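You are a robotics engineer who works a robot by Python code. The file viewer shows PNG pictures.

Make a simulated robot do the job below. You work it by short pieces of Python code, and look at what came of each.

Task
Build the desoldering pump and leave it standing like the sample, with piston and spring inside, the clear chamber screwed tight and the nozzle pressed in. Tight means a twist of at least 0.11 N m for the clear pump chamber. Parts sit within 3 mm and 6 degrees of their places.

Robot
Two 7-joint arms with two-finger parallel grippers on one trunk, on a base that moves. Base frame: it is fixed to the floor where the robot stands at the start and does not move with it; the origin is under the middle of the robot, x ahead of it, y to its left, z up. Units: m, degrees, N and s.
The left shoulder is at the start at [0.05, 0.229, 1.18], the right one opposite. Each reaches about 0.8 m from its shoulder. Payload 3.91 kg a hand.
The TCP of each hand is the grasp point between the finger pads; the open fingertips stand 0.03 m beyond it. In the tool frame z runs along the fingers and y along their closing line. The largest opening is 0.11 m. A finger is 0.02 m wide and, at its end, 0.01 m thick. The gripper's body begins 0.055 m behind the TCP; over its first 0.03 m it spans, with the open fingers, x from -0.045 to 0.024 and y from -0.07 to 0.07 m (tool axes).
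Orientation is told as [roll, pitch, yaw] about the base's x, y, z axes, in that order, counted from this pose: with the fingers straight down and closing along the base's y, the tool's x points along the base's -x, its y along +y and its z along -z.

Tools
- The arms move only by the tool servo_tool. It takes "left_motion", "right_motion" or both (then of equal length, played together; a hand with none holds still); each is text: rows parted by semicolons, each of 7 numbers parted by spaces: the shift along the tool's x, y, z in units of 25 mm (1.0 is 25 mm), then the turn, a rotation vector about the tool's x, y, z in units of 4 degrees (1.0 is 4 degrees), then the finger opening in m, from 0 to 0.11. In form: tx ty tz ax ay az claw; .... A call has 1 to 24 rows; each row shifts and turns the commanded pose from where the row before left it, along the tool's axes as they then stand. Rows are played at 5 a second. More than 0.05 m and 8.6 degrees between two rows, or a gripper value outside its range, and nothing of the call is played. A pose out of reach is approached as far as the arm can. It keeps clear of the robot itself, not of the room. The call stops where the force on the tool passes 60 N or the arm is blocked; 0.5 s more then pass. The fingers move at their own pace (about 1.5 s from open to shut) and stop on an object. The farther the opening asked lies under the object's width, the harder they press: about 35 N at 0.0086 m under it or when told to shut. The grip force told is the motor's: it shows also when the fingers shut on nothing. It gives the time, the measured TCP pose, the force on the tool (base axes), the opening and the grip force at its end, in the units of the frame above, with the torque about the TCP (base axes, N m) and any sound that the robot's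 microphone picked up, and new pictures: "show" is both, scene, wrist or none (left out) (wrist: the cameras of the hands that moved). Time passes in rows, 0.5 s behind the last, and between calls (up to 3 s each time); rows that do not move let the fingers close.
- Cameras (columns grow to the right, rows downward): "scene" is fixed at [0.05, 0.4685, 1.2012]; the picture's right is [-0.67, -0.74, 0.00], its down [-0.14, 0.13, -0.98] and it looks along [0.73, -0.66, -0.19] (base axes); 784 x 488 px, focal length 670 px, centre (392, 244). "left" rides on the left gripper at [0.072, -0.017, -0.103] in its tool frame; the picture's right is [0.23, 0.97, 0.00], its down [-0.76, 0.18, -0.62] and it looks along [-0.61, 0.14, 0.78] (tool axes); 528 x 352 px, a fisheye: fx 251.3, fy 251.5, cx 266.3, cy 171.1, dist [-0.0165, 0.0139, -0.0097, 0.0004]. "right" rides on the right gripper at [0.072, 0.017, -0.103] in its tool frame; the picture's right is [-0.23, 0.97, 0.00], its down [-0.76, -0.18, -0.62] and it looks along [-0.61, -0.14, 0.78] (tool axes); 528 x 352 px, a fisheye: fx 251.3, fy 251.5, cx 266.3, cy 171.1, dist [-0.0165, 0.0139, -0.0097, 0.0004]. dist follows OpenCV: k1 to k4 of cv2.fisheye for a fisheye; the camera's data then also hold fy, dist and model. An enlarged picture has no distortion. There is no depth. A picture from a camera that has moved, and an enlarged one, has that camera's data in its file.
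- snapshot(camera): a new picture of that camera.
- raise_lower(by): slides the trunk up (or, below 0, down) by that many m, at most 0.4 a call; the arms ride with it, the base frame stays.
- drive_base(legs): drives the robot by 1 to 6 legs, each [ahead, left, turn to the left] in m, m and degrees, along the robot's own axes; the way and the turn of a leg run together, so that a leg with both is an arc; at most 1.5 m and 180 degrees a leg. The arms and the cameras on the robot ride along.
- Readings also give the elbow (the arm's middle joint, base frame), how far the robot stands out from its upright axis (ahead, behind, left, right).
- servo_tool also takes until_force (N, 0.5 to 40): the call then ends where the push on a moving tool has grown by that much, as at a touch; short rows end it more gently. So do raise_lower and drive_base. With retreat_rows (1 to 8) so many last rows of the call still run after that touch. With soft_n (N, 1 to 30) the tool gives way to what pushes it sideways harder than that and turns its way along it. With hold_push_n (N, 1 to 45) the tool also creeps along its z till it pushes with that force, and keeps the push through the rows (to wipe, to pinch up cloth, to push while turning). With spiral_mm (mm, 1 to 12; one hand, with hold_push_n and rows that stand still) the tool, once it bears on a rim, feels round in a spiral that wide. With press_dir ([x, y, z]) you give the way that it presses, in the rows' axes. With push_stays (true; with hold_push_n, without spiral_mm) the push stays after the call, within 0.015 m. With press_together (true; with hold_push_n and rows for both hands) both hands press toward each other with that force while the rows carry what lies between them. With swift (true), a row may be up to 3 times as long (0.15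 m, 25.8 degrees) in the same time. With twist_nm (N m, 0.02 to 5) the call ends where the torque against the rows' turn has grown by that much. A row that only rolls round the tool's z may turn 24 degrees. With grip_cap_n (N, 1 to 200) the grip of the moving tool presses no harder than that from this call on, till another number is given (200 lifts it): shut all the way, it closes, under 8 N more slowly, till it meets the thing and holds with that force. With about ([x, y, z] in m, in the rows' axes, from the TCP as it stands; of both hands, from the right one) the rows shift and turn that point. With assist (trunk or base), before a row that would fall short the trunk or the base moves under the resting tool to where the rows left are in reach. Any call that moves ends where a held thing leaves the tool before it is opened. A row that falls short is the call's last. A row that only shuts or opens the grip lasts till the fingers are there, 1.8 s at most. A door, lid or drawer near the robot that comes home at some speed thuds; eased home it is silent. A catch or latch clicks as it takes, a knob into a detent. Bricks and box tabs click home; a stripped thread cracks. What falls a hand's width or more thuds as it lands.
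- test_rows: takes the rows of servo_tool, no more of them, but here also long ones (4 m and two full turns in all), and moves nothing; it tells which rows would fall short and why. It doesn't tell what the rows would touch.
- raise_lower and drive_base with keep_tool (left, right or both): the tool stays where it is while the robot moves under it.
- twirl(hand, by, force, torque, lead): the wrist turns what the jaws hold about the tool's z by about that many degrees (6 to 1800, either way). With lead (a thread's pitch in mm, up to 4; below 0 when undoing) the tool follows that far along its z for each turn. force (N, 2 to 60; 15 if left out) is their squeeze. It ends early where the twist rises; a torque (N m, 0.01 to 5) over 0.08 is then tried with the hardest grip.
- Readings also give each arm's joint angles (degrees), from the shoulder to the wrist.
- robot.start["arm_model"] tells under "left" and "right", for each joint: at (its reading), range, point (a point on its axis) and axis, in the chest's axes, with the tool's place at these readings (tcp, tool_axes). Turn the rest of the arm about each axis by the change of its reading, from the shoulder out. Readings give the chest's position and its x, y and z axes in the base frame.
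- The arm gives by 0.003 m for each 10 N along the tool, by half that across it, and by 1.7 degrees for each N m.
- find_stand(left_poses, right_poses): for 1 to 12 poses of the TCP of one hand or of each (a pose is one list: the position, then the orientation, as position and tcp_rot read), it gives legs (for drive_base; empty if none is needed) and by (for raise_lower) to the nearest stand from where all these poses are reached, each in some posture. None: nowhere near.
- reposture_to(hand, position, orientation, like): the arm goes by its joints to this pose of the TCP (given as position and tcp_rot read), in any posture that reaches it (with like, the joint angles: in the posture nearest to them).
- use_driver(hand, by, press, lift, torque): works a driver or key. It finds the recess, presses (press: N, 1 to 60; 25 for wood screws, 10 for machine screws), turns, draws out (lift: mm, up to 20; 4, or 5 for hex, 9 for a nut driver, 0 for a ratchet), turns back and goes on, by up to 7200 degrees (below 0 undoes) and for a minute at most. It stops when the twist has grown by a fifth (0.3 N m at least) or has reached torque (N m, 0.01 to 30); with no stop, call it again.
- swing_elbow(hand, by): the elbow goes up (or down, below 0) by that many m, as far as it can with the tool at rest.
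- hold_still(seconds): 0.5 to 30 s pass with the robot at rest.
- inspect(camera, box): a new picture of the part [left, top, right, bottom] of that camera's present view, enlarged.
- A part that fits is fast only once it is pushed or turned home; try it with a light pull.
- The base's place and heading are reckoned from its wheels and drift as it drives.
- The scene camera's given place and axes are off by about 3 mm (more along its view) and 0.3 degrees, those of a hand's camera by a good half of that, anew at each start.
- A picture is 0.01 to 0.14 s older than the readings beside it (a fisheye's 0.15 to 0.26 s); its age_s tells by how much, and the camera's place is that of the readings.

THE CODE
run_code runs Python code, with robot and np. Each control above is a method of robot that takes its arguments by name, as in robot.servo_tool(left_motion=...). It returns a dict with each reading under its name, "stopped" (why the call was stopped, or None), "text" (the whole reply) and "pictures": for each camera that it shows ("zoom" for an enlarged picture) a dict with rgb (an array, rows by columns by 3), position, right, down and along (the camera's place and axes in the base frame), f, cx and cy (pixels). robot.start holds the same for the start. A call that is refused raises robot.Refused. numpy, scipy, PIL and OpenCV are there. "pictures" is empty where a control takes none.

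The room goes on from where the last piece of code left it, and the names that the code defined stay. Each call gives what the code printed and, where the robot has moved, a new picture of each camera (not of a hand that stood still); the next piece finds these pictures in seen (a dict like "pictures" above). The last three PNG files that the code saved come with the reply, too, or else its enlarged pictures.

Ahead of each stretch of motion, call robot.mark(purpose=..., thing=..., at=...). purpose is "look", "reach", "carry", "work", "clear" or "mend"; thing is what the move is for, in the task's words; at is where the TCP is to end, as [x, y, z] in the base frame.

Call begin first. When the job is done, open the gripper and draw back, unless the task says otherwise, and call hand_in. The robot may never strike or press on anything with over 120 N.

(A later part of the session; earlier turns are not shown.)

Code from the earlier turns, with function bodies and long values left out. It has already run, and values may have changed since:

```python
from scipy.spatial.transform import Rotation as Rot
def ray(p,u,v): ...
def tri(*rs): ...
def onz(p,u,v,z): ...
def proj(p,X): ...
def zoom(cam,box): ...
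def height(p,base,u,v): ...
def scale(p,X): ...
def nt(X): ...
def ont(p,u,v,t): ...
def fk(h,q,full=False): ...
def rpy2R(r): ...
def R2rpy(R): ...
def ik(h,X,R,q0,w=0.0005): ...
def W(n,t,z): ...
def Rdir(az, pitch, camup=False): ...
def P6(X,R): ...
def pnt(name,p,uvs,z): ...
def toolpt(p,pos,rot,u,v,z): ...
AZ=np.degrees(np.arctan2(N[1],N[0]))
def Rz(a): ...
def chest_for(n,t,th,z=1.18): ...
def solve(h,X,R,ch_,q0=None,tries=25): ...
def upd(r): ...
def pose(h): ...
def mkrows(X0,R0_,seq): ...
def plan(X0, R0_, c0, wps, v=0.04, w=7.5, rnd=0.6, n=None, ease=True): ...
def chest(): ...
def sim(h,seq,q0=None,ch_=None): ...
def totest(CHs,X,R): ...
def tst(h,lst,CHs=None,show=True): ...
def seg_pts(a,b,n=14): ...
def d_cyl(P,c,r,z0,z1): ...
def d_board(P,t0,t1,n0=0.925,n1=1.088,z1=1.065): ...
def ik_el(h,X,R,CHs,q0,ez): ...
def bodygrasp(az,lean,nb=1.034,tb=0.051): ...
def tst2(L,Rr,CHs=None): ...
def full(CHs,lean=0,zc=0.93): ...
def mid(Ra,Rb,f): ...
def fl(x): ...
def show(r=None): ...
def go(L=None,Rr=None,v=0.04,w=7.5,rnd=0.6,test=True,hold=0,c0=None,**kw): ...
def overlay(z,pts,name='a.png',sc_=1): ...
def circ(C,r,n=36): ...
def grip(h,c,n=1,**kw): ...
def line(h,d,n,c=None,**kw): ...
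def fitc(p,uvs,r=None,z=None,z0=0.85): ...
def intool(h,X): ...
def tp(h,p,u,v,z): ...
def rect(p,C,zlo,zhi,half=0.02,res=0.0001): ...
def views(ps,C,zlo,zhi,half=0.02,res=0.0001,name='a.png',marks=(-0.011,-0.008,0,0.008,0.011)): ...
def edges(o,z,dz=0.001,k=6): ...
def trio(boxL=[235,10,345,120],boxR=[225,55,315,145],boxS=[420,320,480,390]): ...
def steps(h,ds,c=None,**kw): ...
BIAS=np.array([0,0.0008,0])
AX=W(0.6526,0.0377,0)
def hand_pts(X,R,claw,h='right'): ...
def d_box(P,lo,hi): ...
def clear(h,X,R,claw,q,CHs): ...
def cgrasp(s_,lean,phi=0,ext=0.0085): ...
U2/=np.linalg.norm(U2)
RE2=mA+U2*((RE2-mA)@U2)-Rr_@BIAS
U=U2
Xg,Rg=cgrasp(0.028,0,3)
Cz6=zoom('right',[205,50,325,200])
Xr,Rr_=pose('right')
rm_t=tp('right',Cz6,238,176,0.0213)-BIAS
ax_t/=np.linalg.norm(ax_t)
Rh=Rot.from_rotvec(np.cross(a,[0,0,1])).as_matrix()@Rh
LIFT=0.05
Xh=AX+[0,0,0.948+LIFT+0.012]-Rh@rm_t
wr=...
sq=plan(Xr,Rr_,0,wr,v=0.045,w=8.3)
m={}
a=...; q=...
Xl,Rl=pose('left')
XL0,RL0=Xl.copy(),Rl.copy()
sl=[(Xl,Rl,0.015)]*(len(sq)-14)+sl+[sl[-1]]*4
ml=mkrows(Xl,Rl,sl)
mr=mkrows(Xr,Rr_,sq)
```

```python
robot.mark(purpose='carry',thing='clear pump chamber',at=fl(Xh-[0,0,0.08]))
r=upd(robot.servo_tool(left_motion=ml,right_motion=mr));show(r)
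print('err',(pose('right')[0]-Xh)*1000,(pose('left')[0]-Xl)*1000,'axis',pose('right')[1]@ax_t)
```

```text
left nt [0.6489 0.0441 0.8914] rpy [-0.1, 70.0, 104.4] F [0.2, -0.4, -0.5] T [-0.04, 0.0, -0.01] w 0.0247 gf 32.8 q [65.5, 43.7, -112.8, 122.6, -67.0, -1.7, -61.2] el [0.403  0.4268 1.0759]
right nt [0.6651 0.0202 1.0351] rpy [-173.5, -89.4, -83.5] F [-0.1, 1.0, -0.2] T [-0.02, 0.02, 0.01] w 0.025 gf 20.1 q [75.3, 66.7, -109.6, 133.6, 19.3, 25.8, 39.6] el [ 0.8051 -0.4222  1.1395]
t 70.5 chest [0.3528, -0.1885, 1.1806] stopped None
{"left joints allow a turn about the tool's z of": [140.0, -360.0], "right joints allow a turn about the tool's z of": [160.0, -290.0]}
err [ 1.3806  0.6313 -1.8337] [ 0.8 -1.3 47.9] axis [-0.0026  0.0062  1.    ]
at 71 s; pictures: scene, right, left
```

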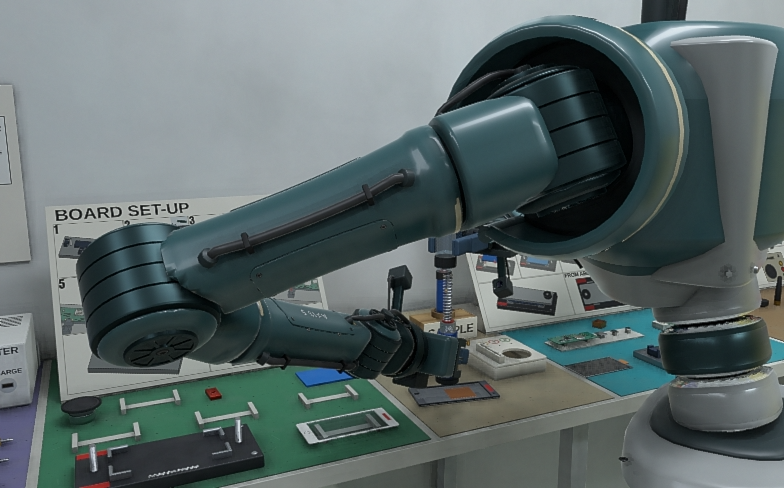

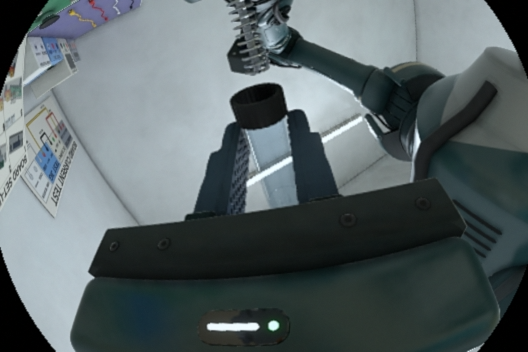

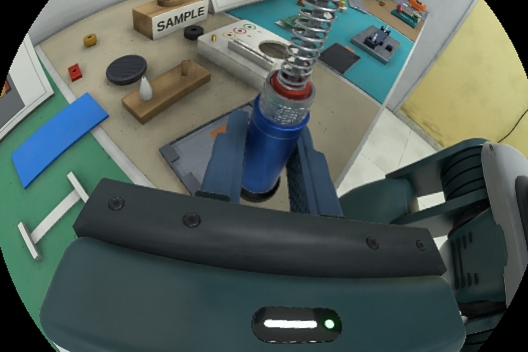

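```python
AX2=AX+(pose('left')[0]-XL0)*[1,1,0]
ps=[zoom('left',[235,10,345,120]),zoom('right',[190,0,330,140]),zoom('scene',[415,225,480,345])]
o=views(ps,AX2,0.92,1.04,half=0.025,res=0.000125,marks=(-0.0145,-0.011,-0.006,0,0.006,0.011,0.0145))
for a in o: print('ring',edges(a,1.013),'\n spring',edges(a,0.985,0.004),'\n thread',edges(a,0.927))
```

```text
right dir (n,t) [-0.94   -0.3412]
right dir (n,t) [0.9193 0.3936]
right dir (n,t) [-0.4966 -0.868 ]
ring [] 
 spring [] 
 thread [(-23.19, 5), (-9.81, 4), (-9.06, 4), (4.06, 4), (10.94, 4), (11.56, 10)]
ring [(-13.31, 92), (-12.44, 4), (-11.44, 3), (13.44, 8), (14.69, 7), (15.31, 77)] 
 spring [(-11.69, 7), (-8.81, 9), (-5.19, 8), (-1.06, 28), (3.19, 13), (9.69, 46)] 
 thread []
ring [(-19.19, 3), (-18.56, 38), (-16.56, 2), (7.19, 2), (8.69, 9), (10.31, 39)] 
 spring [(-15.44, 26), (-6.56, 10), (-2.06, 13), (2.06, 6), (3.56, 8), (5.56, 8)] 
 thread [(-10.56, 25), (5.69, 9), (11.31, 15), (15.31, 22), (17.31, 47), (19.31, 49)]
at 71 s; pictures: a.png
```

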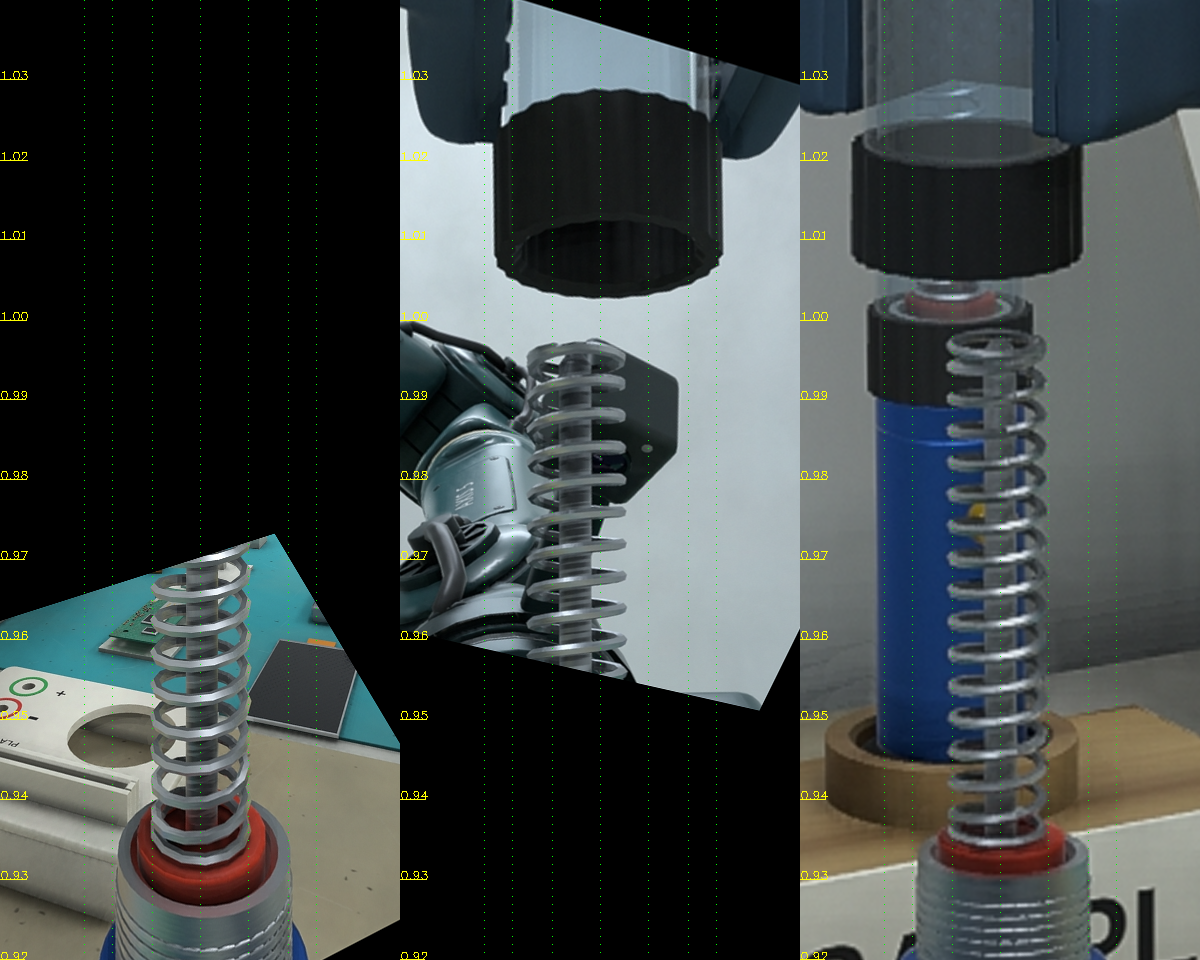

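```python
r=steps('right',[W(-0.0031,-0.0028,-0.003),W(0,0,-0.005)]+[W(0,0,-0.0085)]*7+[W(0,0,-0.003)],until_force=5)
ps=[zoom('left',[235,0,355,120]),zoom('right',[190,20,330,160]),zoom('scene',[415,265,480,355])]
o=views(ps,AX2,0.905,0.975,half=0.02,res=0.0001,marks=(-0.0145,-0.011,0,0.011,0.0145))
for a in o: print('ring',edges(a,0.944),'\n thread',edges(a,0.927),'\n blue',edges(a,0.913))
```

```text
moved mm [ -3.9   0.4 -70.2]
left nt [0.6489 0.0441 0.8914] rpy [-0.1, 70.0, 104.4] F [0.2, 0.1, 0.1] T [0.01, -0.05, -0.05] w 0.0247 gf 31.7 q [67.1, 43.5, -113.9, 123.2, -66.4, -2.4, -61.0] el [0.4039 0.4284 1.0785]
right nt [0.6612 0.0205 0.9649] rpy [-167.0, -89.5, -90.0] F [-0.1, -0.4, 0.0] T [0.01, -0.01, 0.02] w 0.025 gf 20.5 q [65.3, 62.1, -111.2, 125.5, 20.9, 30.2, 28.0] el [ 0.8119 -0.4041  1.1058]
t 73.9 chest [0.3533, -0.1885, 1.1773] stopped None
{"right joints allow a turn about the tool's z of": [170.0, -280.0]}
right dir (n,t) [-0.9404 -0.34  ]
right dir (n,t) [0.9356 0.3531]
right dir (n,t) [-0.4966 -0.868 ]
ring [(-15.35, 4), (-12.45, 59), (-11.55, 8), (-9.75, 5), (17.25, 7), (18.35, 56)] 
 thread [(-9.95, 5), (-7.25, 5), (-6.55, 5), (10.55, 8), (11.55, 13), (12.45, 12)] 
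 blue [(-17.85, 6), (-12.85, 21), (-11.85, 7), (0.85, 6), (2.55, 5), (3.05, 5)]
ring [(-18.75, 19), (-17.95, 3), (-16.45, 4), (7.95, 6), (9.15, 5), (9.75, 58)] 
 thread [(-18.55, 2), (-16.25, 2), (-13.55, 23), (-11.35, 2), (2.15, 2), (8.55, 38)] 
 blue [(-18.75, 2), (-15.75, 9), (-14.15, 1), (-12.95, 1), (10.75, 34), (11.35, 1)]
ring [(-14.85, 16), (-14.15, 7), (-13.35, 4), (-12.85, 4), (12.65, 4), (14.15, 44)] 
 thread [(-10.45, 22), (-6.65, 4), (11.35, 17), (15.35, 19), (17.25, 47), (19.25, 45)] 
 blue [(0.05, 2), (1.35, 3), (10.85, 3), (12.55, 3), (13.35, 26), (13.85, 3)]
at 74 s; pictures: scene, right, a.png
```

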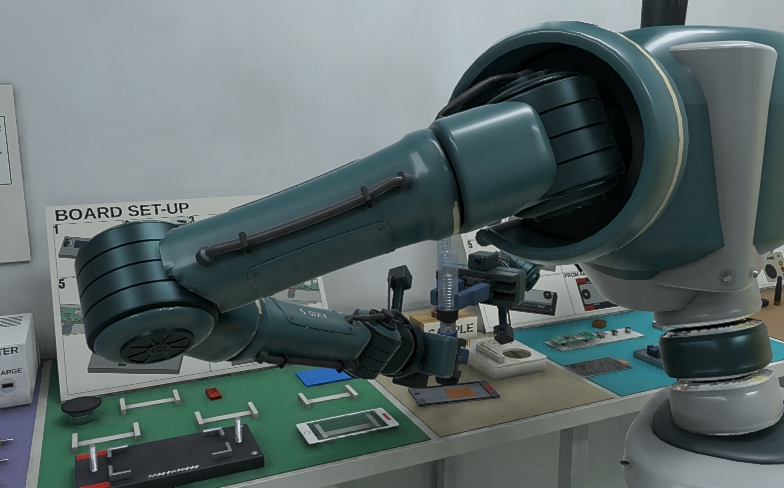

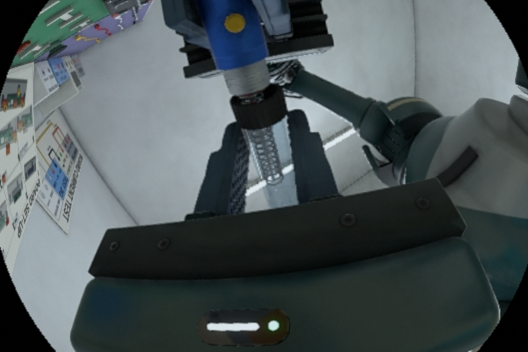

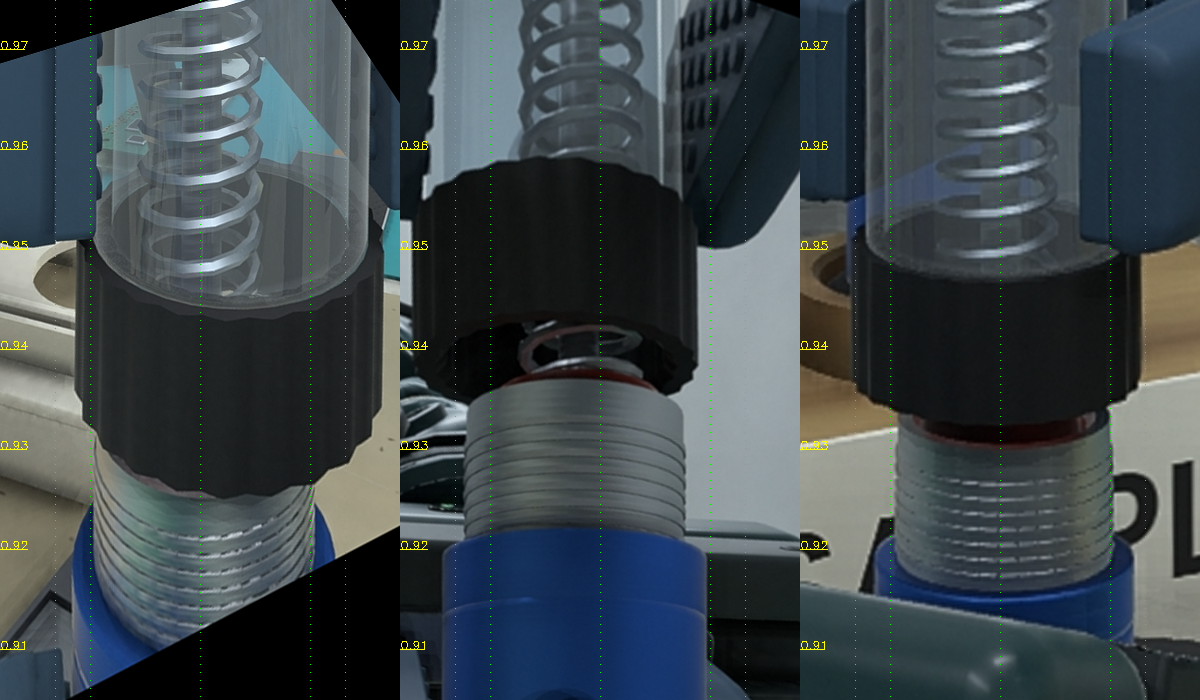

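```python
r=steps('right',[W(0.0031,-0.0026,-0.002)])
def look3(C,zlo,zhi,zs3,boxes=([235,0,355,120],[190,20,330,160],[415,265,480,355]),marks=(-0.0145,-0.011,0,0.011,0.0145)):
    ps=[zoom(c_,b) for c_,b in zip(('left','right','scene'),boxes)]
    o=views(ps,C,zlo,zhi,half=0.02,res=0.0001,marks=marks)
    for a in o:
        for nm,z in zs3.items(): print(' ',nm,edges(a,z))
        print()
    return ps,o
ps,o=look3(AX2,0.905,0.975,dict(ring=0.942,thread=0.924,blue=0.913))
```

```text
moved mm [ 5.8 -4.2 -2.1]
left nt [0.6489 0.0441 0.8913] rpy [0.0, 70.0, 104.5] F [-0.7, -0.2, -0.3] T [-0.01, -0.01, -0.02] w 0.0247 gf 31.8 q [67.1, 43.5, -113.9, 123.2, -66.4, -2.4, -61.0] el [0.4039 0.4284 1.0785]
right nt [0.667  0.0163 0.9628] rpy [-167.9, -89.5, -89.3] F [-0.2, 0.3, -0.1] T [0.01, 0.01, 0.0] w 0.025 gf 20.5 q [65.6, 62.4, -111.6, 124.7, 20.3, 31.3, 28.6] el [ 0.8102 -0.4056  1.1041]
t 74.6 chest [0.3533, -0.1885, 1.1773] stopped None
{"right joints allow a turn about the tool's z of": [170.0, -280.0]}
right dir (n,t) [-0.94   -0.3412]
right dir (n,t) [0.9245 0.3811]
right dir (n,t) [-0.4966 -0.868 ]
  ring [(-14.45, 45), (-13.65, 7), (-12.05, 7), (12.35, 3), (13.95, 8), (15.15, 54)]
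  thread [(-11.25, 9), (-10.55, 46), (-5.35, 6), (10.75, 5), (11.55, 38), (12.45, 17)]
  blue [(-17.85, 6), (-12.75, 19), (-11.75, 7), (-7.75, 5), (0.95, 6), (2.65, 5)]

  ring [(-19.55, 13), (-17.45, 9), (-16.05, 8), (-15.35, 16), (11.95, 8), (13.85, 65)]
  thread [(-16.95, 4), (-14.75, 6), (-13.55, 11), (-12.45, 11), (-11.95, 28), (10.25, 42)]
  blue [(-19.55, 2), (-17.85, 2), (-14.15, 18), (-12.55, 1), (11.65, 4), (12.45, 37)]

  ring [(-14.75, 13), (-14.15, 6), (-13.35, 3), (-12.85, 4), (12.45, 11), (13.95, 36)]
  thread [(-10.45, 13), (11.35, 38), (13.65, 43), (15.75, 44), (17.25, 51), (19.25, 48)]
  blue [(1.55, 2), (5.25, 2), (10.85, 3), (12.55, 4), (13.45, 25), (14.65, 2)]
at 75 s; pictures: scene, right, a.png
```

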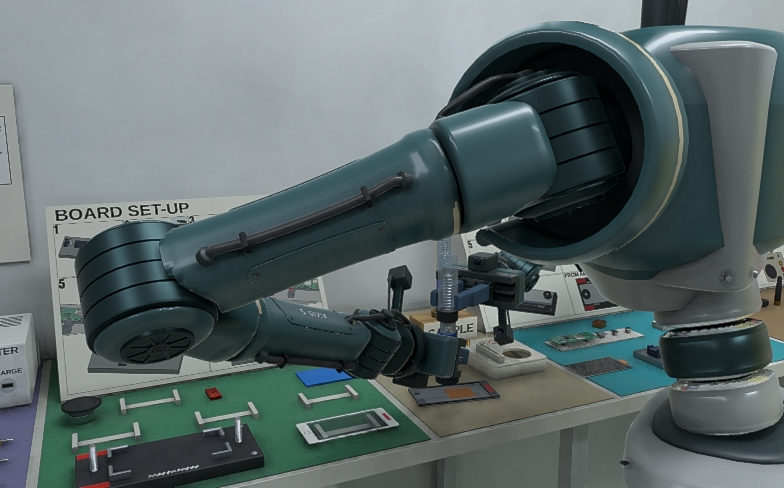

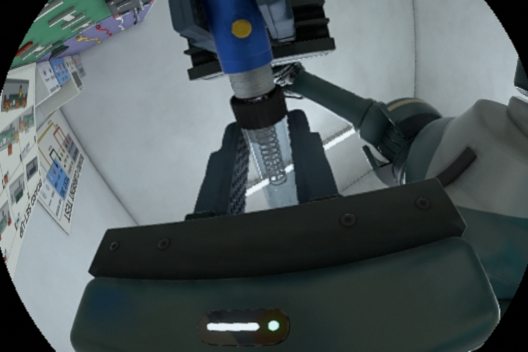

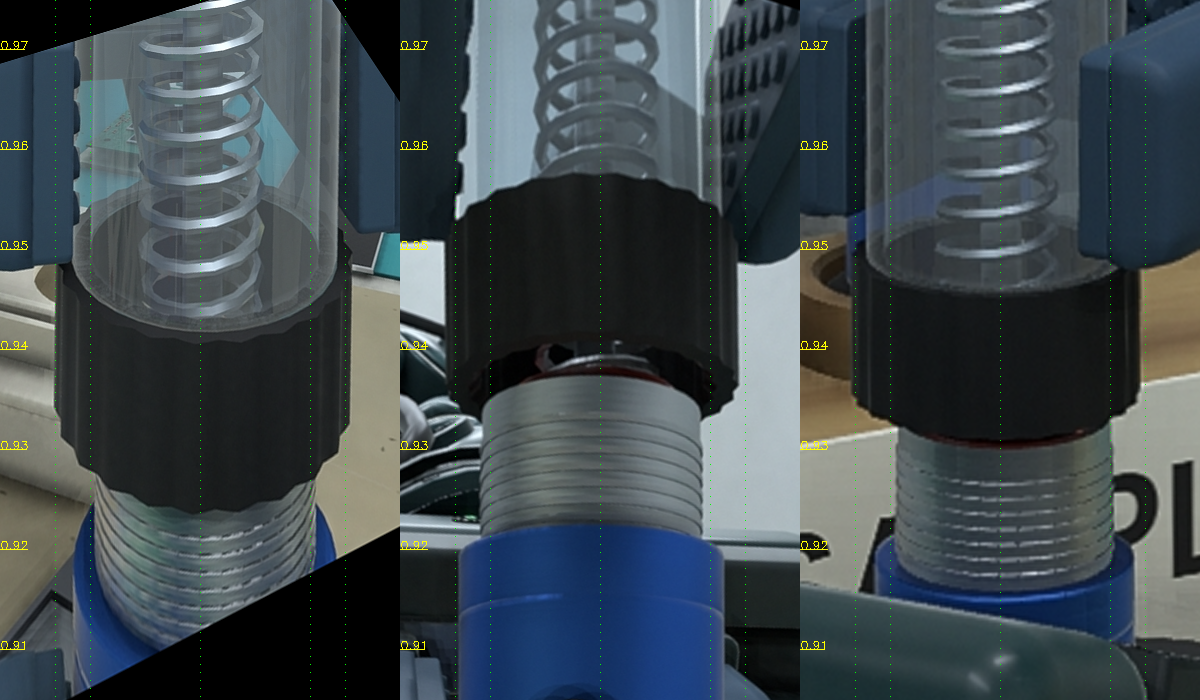

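```python
r=steps('right',[W(0.0003,-0.001,-0.0005)]+[W(0,0,-0.0015)]*8,until_force=3)
ps,o=look3(AX2,0.905,0.975,dict(ring=0.936,thread=0.921,blue=0.913))
```

```text
moved mm [ 0.7 -2.3 -2.2]
left nt [0.6484 0.0452 0.8912] rpy [-0.1, 70.0, 104.4] F [-0.3, 0.5, -0.8] T [0.0, -0.01, 0.02] w 0.0247 gf 32.4 q [66.7, 43.6, -113.6, 123.1, -66.6, -2.2, -61.0] el [0.4047 0.4278 1.0782]
right nt [0.6677 0.0141 0.9606] rpy [-168.8, -89.4, -88.5] F [0.2, -0.2, 0.6] T [0.02, 0.01, 0.0] w 0.025 gf 19.8 q [65.3, 62.5, -111.7, 124.3, 20.0, 31.8, 28.5] el [ 0.8083 -0.4081  1.1068]
t 76.2 chest [0.3533, -0.1885, 1.1773] stopped stopped in row 6 (right hand): the force on the tool changed by as much as was asked; the commanded pose now lies on the row's line, as far along as the tool got
{"right joints allow a turn about the tool's z of": [170.0, -270.0], 'stopped in row 6 (right hand)': "the force on the tool changed by as much as was asked; the commanded pose now lies on the row's line, as far along as the tool got"}
right dir (n,t) [-0.9393 -0.3432]
right dir (n,t) [0.9203 0.3912]
right dir (n,t) [-0.4966 -0.868 ]
  ring [(-15.25, 55), (-14.45, 7), (-12.95, 8), (10.65, 2), (12.25, 9), (13.55, 55)]
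  thread [(-12.05, 17), (-10.65, 42), (-9.75, 8), (4.25, 9), (11.65, 34), (13.25, 23)]
  blue [(-12.75, 34), (-12.05, 13), (2.15, 8), (3.55, 7), (4.35, 7), (4.95, 7)]

  ring [(-17.55, 6), (-16.95, 7), (-14.85, 4), (-13.95, 23), (14.95, 5), (15.55, 59)]
  thread [(-17.45, 2), (-13.95, 6), (-12.75, 5), (-11.35, 5), (-9.05, 3), (10.45, 38)]
  blue [(-13.55, 21), (-11.75, 1), (-10.75, 1), (5.15, 1), (10.85, 1), (12.65, 29)]

  ring [(-14.95, 2), (-13.65, 20), (-13.05, 3), (-11.65, 5), (13.55, 10), (15.05, 68)]
  thread [(-17.35, 21), (-12.55, 37), (-10.85, 17), (11.45, 22), (17.35, 53), (19.25, 46)]
  blue [(-5.75, 2), (-4.55, 3), (0.55, 3), (10.85, 3), (13.35, 24), (13.85, 3)]
at 76 s; pictures: scene, a.png
```

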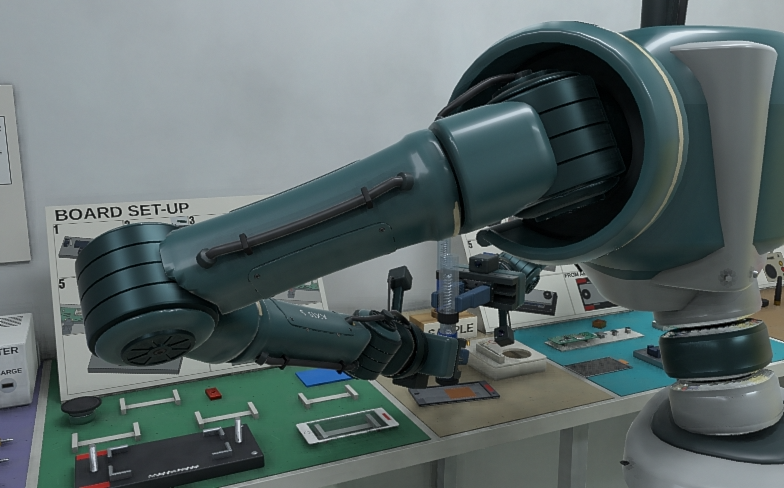

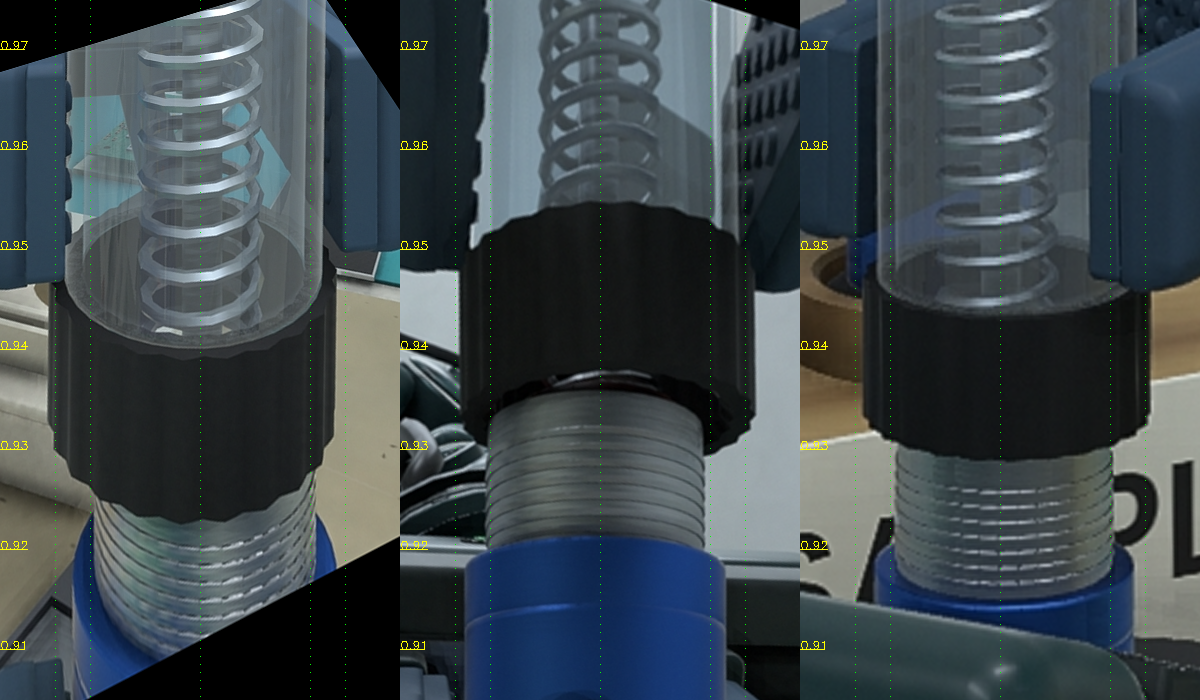

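```python
r=steps('right',[W(-0.0014,0.0011,0.0002)])
ps,o=look3(AX2,0.905,0.975,dict(ring=0.936,thread=0.921,blue=0.913))
```

```text
moved mm [-1.8  2.5 -0.5]
left nt [0.6483 0.0452 0.8911] rpy [0.0, 70.0, 104.4] F [0.5, -0.2, -1.1] T [0.03, -0.02, 0.03] w 0.0247 gf 32.1 q [66.7, 43.6, -113.7, 123.1, -66.5, -2.2, -61.0] el [0.4047 0.4278 1.0782]
right nt [0.6659 0.0165 0.9601] rpy [-168.8, -89.4, -88.2] F [1.3, -0.2, 0.4] T [0.01, 0.0, 0.03] w 0.025 gf 20.6 q [65.0, 62.3, -111.5, 124.5, 20.2, 31.4, 28.1] el [ 0.8099 -0.4054  1.1054]
t 76.8 chest [0.3533, -0.1885, 1.1773] stopped None
{"right joints allow a turn about the tool's z of": [170.0, -270.0]}
right dir (n,t) [-0.9393 -0.3432]
right dir (n,t) [0.9276 0.3736]
right dir (n,t) [-0.4966 -0.868 ]
  ring [(-14.65, 48), (-13.95, 7), (-12.35, 8), (11.05, 3), (13.05, 8), (14.25, 58)]
  thread [(-12.05, 17), (-10.55, 42), (-9.75, 7), (10.65, 11), (11.65, 36), (13.25, 24)]
  blue [(-12.75, 34), (-12.05, 13), (2.15, 7), (3.45, 7), (4.35, 7), (5.05, 6)]

  ring [(-17.35, 14), (-16.65, 26), (-3.05, 9), (10.85, 8), (12.05, 6), (12.75, 66)]
  thread [(-19.45, 4), (-15.55, 4), (-14.85, 6), (-13.45, 28), (-11.45, 4), (8.45, 41)]
  blue [(-15.65, 25), (-9.65, 1), (-6.55, 1), (-5.85, 1), (-4.45, 1), (10.55, 31)]

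  ring [(-13.55, 18), (-12.85, 7), (-11.65, 4), (14.15, 8), (15.25, 68), (15.75, 6)]
  thread [(-17.25, 21), (-12.55, 37), (-10.85, 19), (11.45, 23), (17.35, 53), (19.25, 46)]
  blue [(-4.35, 3), (-1.85, 2), (-0.65, 2), (0.65, 3), (1.85, 3), (13.45, 27)]
at 77 s; pictures: scene, a.png
```

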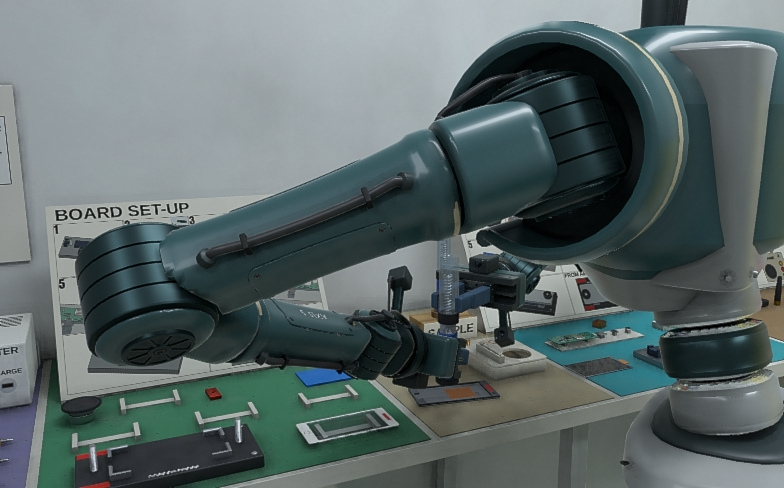

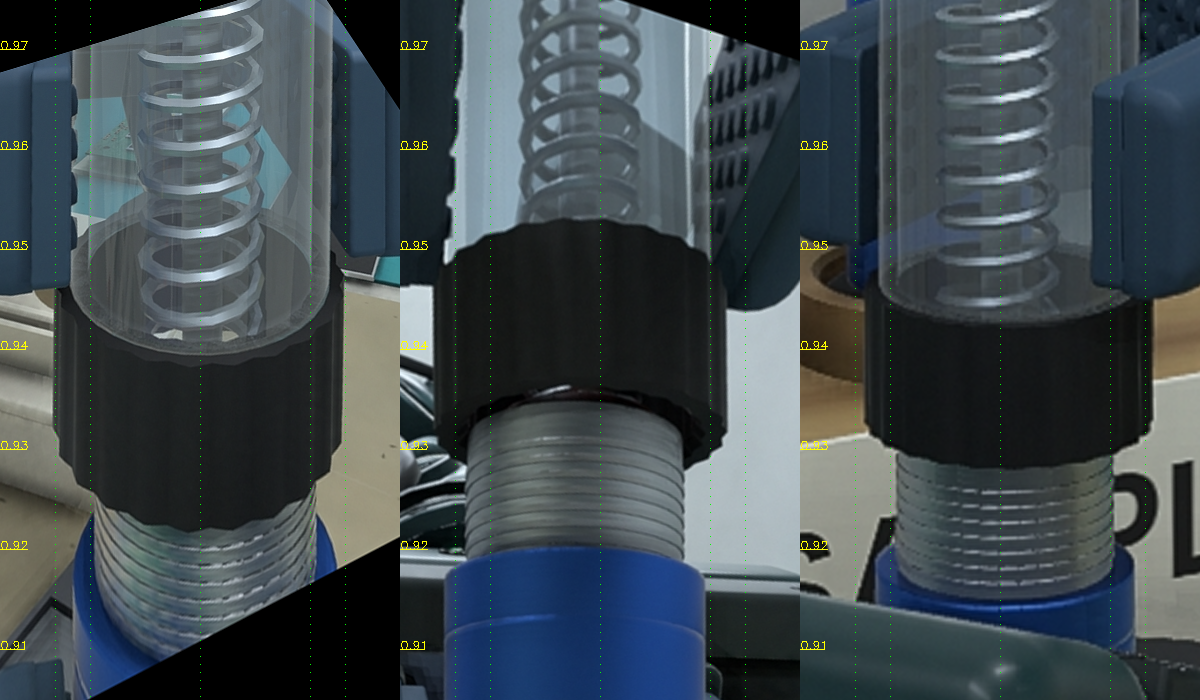

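```python
r=steps('right',[W(-0.001,0.001,0.0),W(0,0,0)]+[W(0,0,-0.001)]*9,until_force=4)
ps,o=look3(AX2,0.905,0.975,dict(ring=0.934,thread=0.919,blue=0.913))
```

```text
moved mm [-3.4  0.9 -3.1]
left nt [0.6484 0.0455 0.89  ] rpy [-0.1, 70.0, 104.4] F [0.4, -0.6, -0.5] T [0.01, 0.03, 0.02] w 0.0247 gf 32.0 q [66.1, 43.7, -113.2, 122.9, -66.8, -1.9, -61.1] el [0.4018 0.4282 1.0737]
right nt [0.6625 0.0175 0.957 ] rpy [-168.4, -89.5, -88.6] F [-0.6, -0.8, 0.4] T [0.01, 0.02, 0.01] w 0.025 gf 20.9 q [64.3, 62.0, -111.2, 124.5, 20.4, 31.0, 27.6] el [ 0.8082 -0.4071  1.1002]
t 78.7 chest [0.3533, -0.1885, 1.1773] stopped stopped in row 7 (right hand): the force on the tool changed by as much as was asked; the commanded pose now lies on the row's line, as far along as the tool got
{"right joints allow a turn about the tool's z of": [170.0, -270.0], 'stopped in row 7 (right hand)': "the force on the tool changed by as much as was asked; the commanded pose now lies on the row's line, as far along as the tool got"}
right dir (n,t) [-0.9371 -0.3491]
right dir (n,t) [0.9306 0.3661]
right dir (n,t) [-0.4966 -0.868 ]
  ring [(-11.45, 55), (-10.55, 7), (-8.85, 6), (15.35, 3), (17.25, 7), (18.25, 54)]
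  thread [(-11.15, 15), (-9.65, 39), (-8.75, 9), (12.35, 19), (14.05, 31), (18.45, 6)]
  blue [(-15.65, 6), (-11.85, 36), (-8.75, 6), (-8.15, 6), (3.75, 6), (6.15, 9)]

  ring [(-19.85, 6), (-17.25, 17), (-7.85, 5), (9.95, 8), (11.15, 6), (11.85, 62)]
  thread [(-13.85, 7), (-12.55, 12), (-11.85, 6), (10.25, 20), (10.85, 6), (11.75, 6)]
  blue [(-14.15, 23), (-7.35, 1), (3.15, 1), (3.75, 1), (4.55, 1), (12.35, 30)]

  ring [(-13.35, 32), (-12.55, 6), (-11.35, 4), (14.05, 8), (15.65, 55), (16.15, 5)]
  thread [(-19.15, 19), (-16.95, 13), (-13.15, 36), (-11.35, 26), (17.35, 51), (19.25, 11)]
  blue [(-16.55, 8), (-14.85, 14), (-12.85, 25), (-12.35, 22), (-10.05, 3), (13.55, 29)]
at 79 s; pictures: scene, a.png
```

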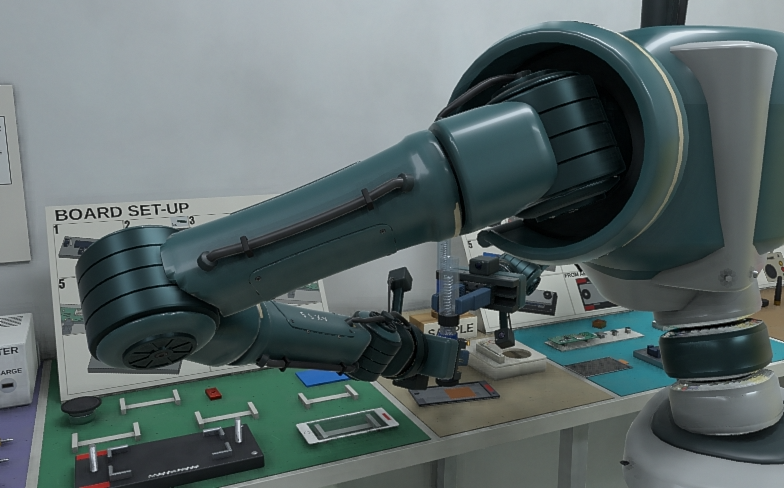

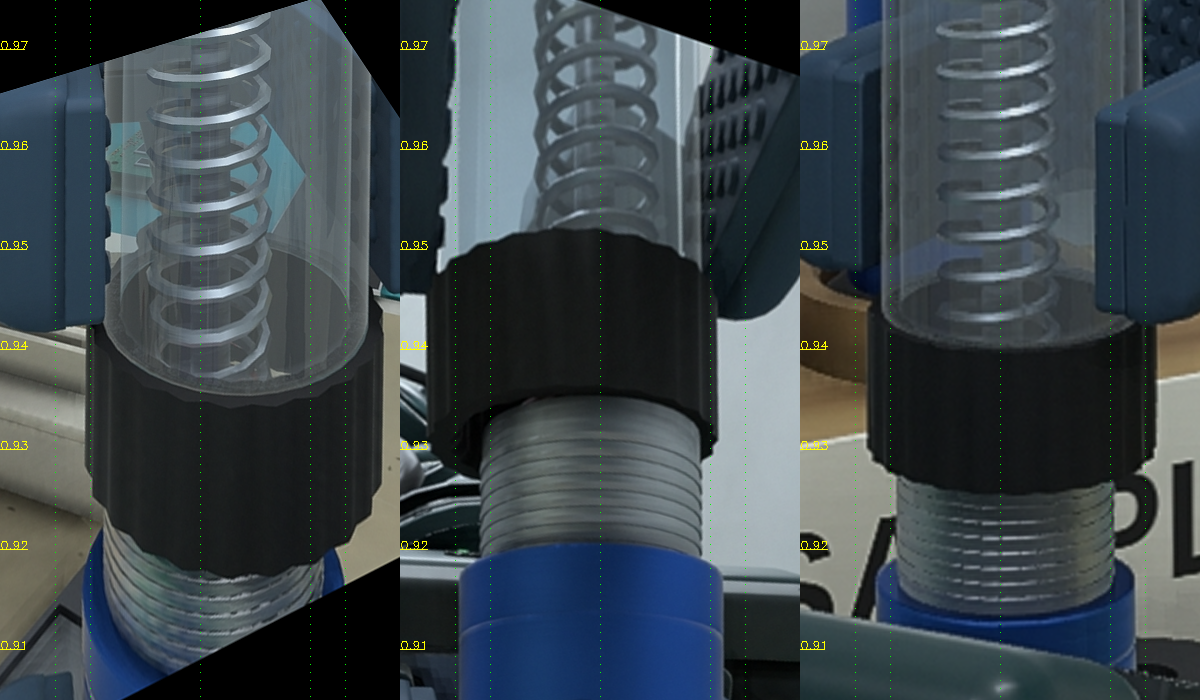

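```python
Xr,Rr_=pose('right');pd=fl(Rr_.T@np.array([0,0,-1.]))
robot.mark(purpose='work',thing='clear pump chamber',at=fl(Xr-[0,0,0.003]))
try:
    r=steps('right',[W(0.0006,-0.0001,0.0)]*4+[W(0,0,0)]*3,hold_push_n=3,press_dir=pd)
    print(r['text'][-500:])
except robot.Refused as e: print('refused',e)
ps,o=look3(AX2,0.905,0.975,dict(ring=0.933,thread=0.919,blue=0.911))
```

```text
moved mm [ 1.5 -0.5 -3. ]
left nt [0.6483 0.0455 0.8901] rpy [-0.1, 70.0, 104.4] F [0.0, 0.2, 0.3] T [0.02, 0.01, 0.01] w 0.0247 gf 32.5 q [66.1, 43.7, -113.2, 123.0, -66.8, -1.9, -61.1] el [0.4018 0.4282 1.0737]
right nt [0.664 0.017 0.954] rpy [-169.3, -89.4, -87.7] F [-1.2, 0.1, 0.0] T [-0.01, 0.02, 0.01] w 0.025 gf 20.4 q [64.1, 61.7, -111.3, 123.6, 20.2, 31.7, 27.6] el [ 0.8094 -0.4046  1.1005]
t 80.4 chest [0.3533, -0.1885, 1.1773] stopped None
{'left_mean force': [-0.38, 0.0, -1.03], 'right_mean force': [0.38, -0.47, 0.03], "right joints allow a turn about the tool's z of": [170.0, -270.0]}
 [-0.01, 0.02, 0.01]
right_gripper_width: 0.025
right_gripper_force: 20.4
right_joint angles: [64.1, 61.7, -111.3, 123.6, 20.2, 31.7, 27.6]
right_elbow: [0.6542, -0.6252, 1.1005]
right joints allow a turn about the tool's z of: [170.0, -270.0]
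trunk travel left (down, up): [-0.398, 0.105]
robot x, y, heading: [0.3529, -0.1906, 13.5]
stands out: [0.338, 0.295, 0.498, 0.56]
chest position: [0.3533, -0.1885, 1.1773]
chest axes: [[0.9738, 0.2276, -0.0001], [-0.2276, 0.9738, 0.0], [0.0001, 0.0, 1.0]]
right dir (n,t) [-0.9367 -0.3501]
right dir (n,t) [0.9267 0.3757]
right dir (n,t) [-0.4966 -0.868 ]
  ring [(-13.45, 60), (-12.65, 7), (-11.05, 8), (12.75, 3), (14.85, 8), (15.95, 55)]
  thread [(-11.05, 20), (-9.55, 26), (-9.05, 10), (12.55, 8), (14.15, 29), (18.35, 6)]
  blue [(-17.15, 6), (-11.75, 16), (-10.95, 9), (-6.85, 6), (3.05, 8), (4.05, 6)]

  ring [(-19.75, 8), (-18.15, 9), (-16.85, 26), (-16.05, 19), (11.15, 8), (13.05, 69)]
  thread [(-14.25, 9), (-12.85, 20), (-12.35, 4), (-11.35, 4), (9.25, 38), (9.85, 5)]
  blue [(-14.95, 23), (-14.05, 2), (-13.15, 2), (3.75, 1), (9.65, 1), (11.35, 35)]

  ring [(-14.75, 3), (-14.15, 36), (-13.55, 4), (-12.15, 4), (13.15, 11), (14.65, 59)]
  thread [(-19.15, 19), (-17.05, 13), (-13.15, 36), (-11.35, 24), (17.35, 51), (19.25, 11)]
  blue [(-4.75, 3), (-2.35, 3), (12.95, 6), (13.65, 6), (17.25, 3), (19.45, 3)]
at 80 s; pictures: scene, right, a.png
```

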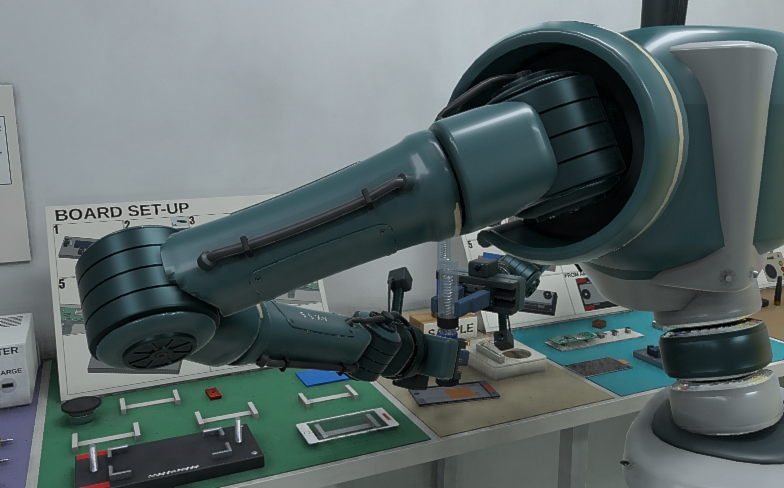

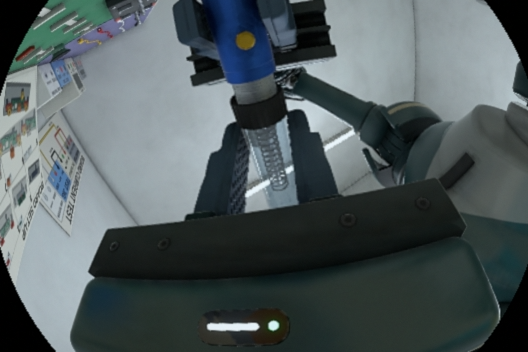

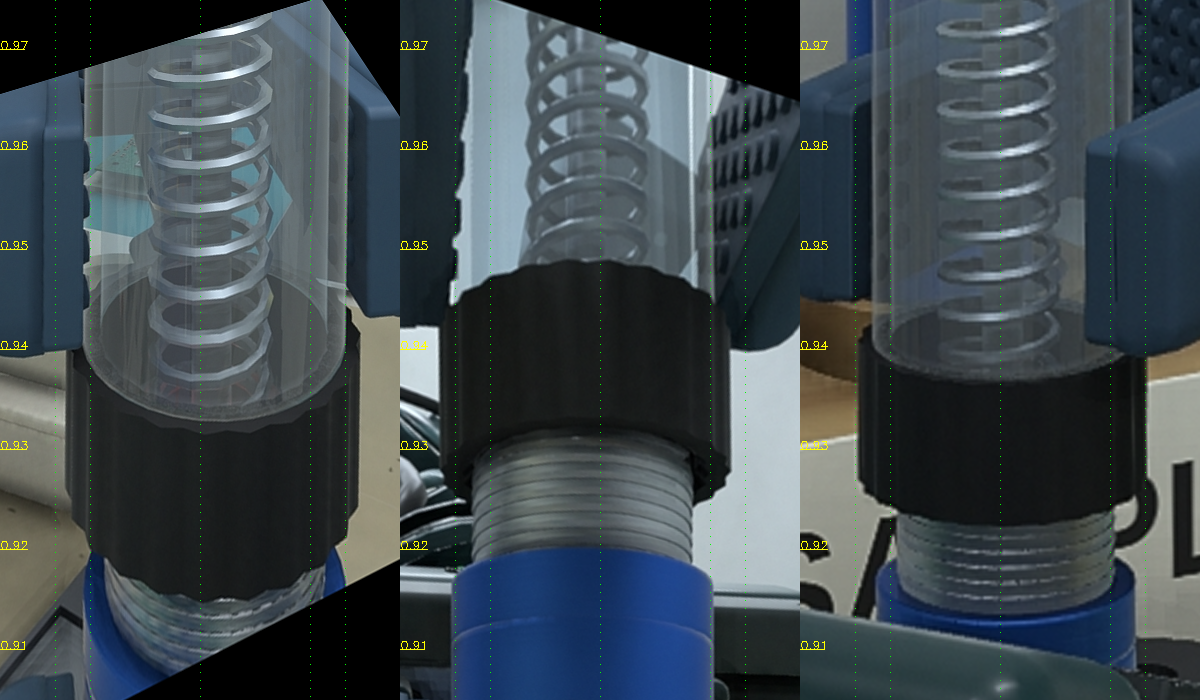

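```python
Xr,Rr_=pose('right')
robot.mark(purpose='clear',thing='clear pump chamber',at=fl(Xr-Rr_[:,2]*0.04))
r=grip('right',0.044,2)
Xr,Rr_=pose('right');Xl,Rl=pose('left')
ps,o=look3(AX2,0.905,0.975,dict(ring=0.933))
for yw in(60,90):
    Rt=Rdir(AZ+yw,0);Xt=AX+[0,0,0.968+0.047]
    wr=[(Xr-Rr_[:,2]*0.04+[0,0,0.01],Rr_,0.044,0.6),(AX+W(0.03,-0.045,1.02),mid(Rr_,Rt,0.5),0.044),(Xt,Rt,0.044)]
    sq=plan(Xr,Rr_,0.044,wr,w=8.0);print(yw,len(sq))
    for (X,R,c_),(q,e,a) in list(zip(sq,sim('right',sq)))[::2]: print(nt(X),np.round(q),round(e,3))
    print(robot.test_rows(right_motion=mkrows(Xr,Rr_,sq))['text'])
```

```text
left nt [0.6483 0.0456 0.8899] rpy [0.0, 70.0, 104.5] F [0.2, 0.2, -1.4] T [0.0, 0.01, -0.01] w 0.0247 gf 32.9 q [66.1, 43.7, -113.2, 122.9, -66.8, -1.9, -61.1] el [0.4022 0.4277 1.0749]
right nt [0.664 0.017 0.954] rpy [-169.6, -89.4, -87.5] F [0.6, -0.2, 0.9] T [0.02, 0.02, -0.03] w 0.0439 gf 0.0 q [64.1, 61.7, -111.3, 123.6, 20.2, 31.7, 27.6] el [ 0.8094 -0.4046  1.1005]
t 81.4 chest [0.3533, -0.1885, 1.1773] stopped None
{'left_mean force': [-0.13, 0.12, -1.09], 'right_mean force': [0.12, 0.06, 0.02], "right joints allow a turn about the tool's z of": [170.0, -270.0]}
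right dir (n,t) [-0.9367 -0.3501]
right dir (n,t) [0.9267 0.3758]
right dir (n,t) [-0.4966 -0.868 ]
  ring [(-13.15, 57), (-11.35, 20), (-6.95, 7), (8.25, 6), (14.45, 21), (16.15, 45)]

  ring [(-18.75, 7), (-18.05, 8), (-16.95, 19), (-16.25, 22), (10.85, 6), (12.85, 66)]

  ring [(-14.05, 37), (-12.45, 6), (-7.55, 4), (-2.45, 6), (7.85, 4), (14.85, 62)]

60 17
[0.6684 0.0094 0.9561] [  65.   64. -112.  124.   19.   33.   29.] 0.0
[ 0.683  -0.0152  0.9677] [  71.   71. -116.  128.   15.   32.   36.] 0.0
[ 0.6835 -0.0139  0.9838] [  89.   74. -127.  138.    8.   15.   55.] 0.0
[ 0.6831 -0.0109  1.0003] [ 116.   68. -145.  142.  -17.    7.   99.] 0.004
[ 0.6823 -0.0074  1.0159] [ 130.   56. -145.  142.  -60.   15.  167.] 0.009
[0.6755 0.0033 1.0188] [ 138.   41. -145.  139.  -43.   18.  170.] 0.006
[0.6669 0.0163 1.0174] [ 164.   -4. -145.  142.    3.    5.  170.] 0.01
[0.6581 0.0294 1.0159] [ 165.  -12. -145.  135.   14.   19.  170.] 0.001
[0.6526 0.0377 1.015 ] [ 168.  -21. -145.  129.   21.   30.  170.] 0.001
right hand would fall short: row 7, 8, 9, 10, 11, 12, 13, 14, 15, 16, 17 (row 7: joint 4 at its end (1 is at the shoulder); short by 0.005 m and 4.0 degrees; another posture of the arm reaches the last pose; with assist the robot looks for a place from which the rows are in reach)
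90 15
[0.6687 0.0088 0.9563] [  65.   64. -112.  124.   19.   33.   29.] 0.0
[ 0.6832 -0.0154  0.9692] [  73.   71. -117.  128.   12.   32.   39.] 0.0
[ 0.6834 -0.0132  0.9879] [ 102.   71. -137.  138.    1.   15.   63.] 0.0
[ 0.6829 -0.0097  1.007 ] [ 123.   63. -145.  142.  -46.   12.  129.] 0.003
[ 0.6791 -0.0021  1.019 ] [ 137.   46. -145.  142.  -61.   17.  168.] 0.005
[0.6692 0.0129 1.0178] [ 148.   20. -145.  139.  -40.   17.  170.] 0.003
[0.6591 0.0279 1.0161] [ 157.   -1. -143.  135.  -19.   20.  170.] 0.0
[0.6526 0.0377 1.015 ] [ 159.  -11. -140.  128.  -10.   30.  170.] 0.0
right hand would fall short: row 8, 9, 10, 11, 12, 13, 14, 15 (row 8: joint 3, 4 at its end (1 is at the shoulder); short by 0.008 m and 7.0 degrees; another posture of the arm reaches the last pose; with assist the robot looks for a place from which the rows are in reach)
at 81 s; pictures: scene, right, a.png
```

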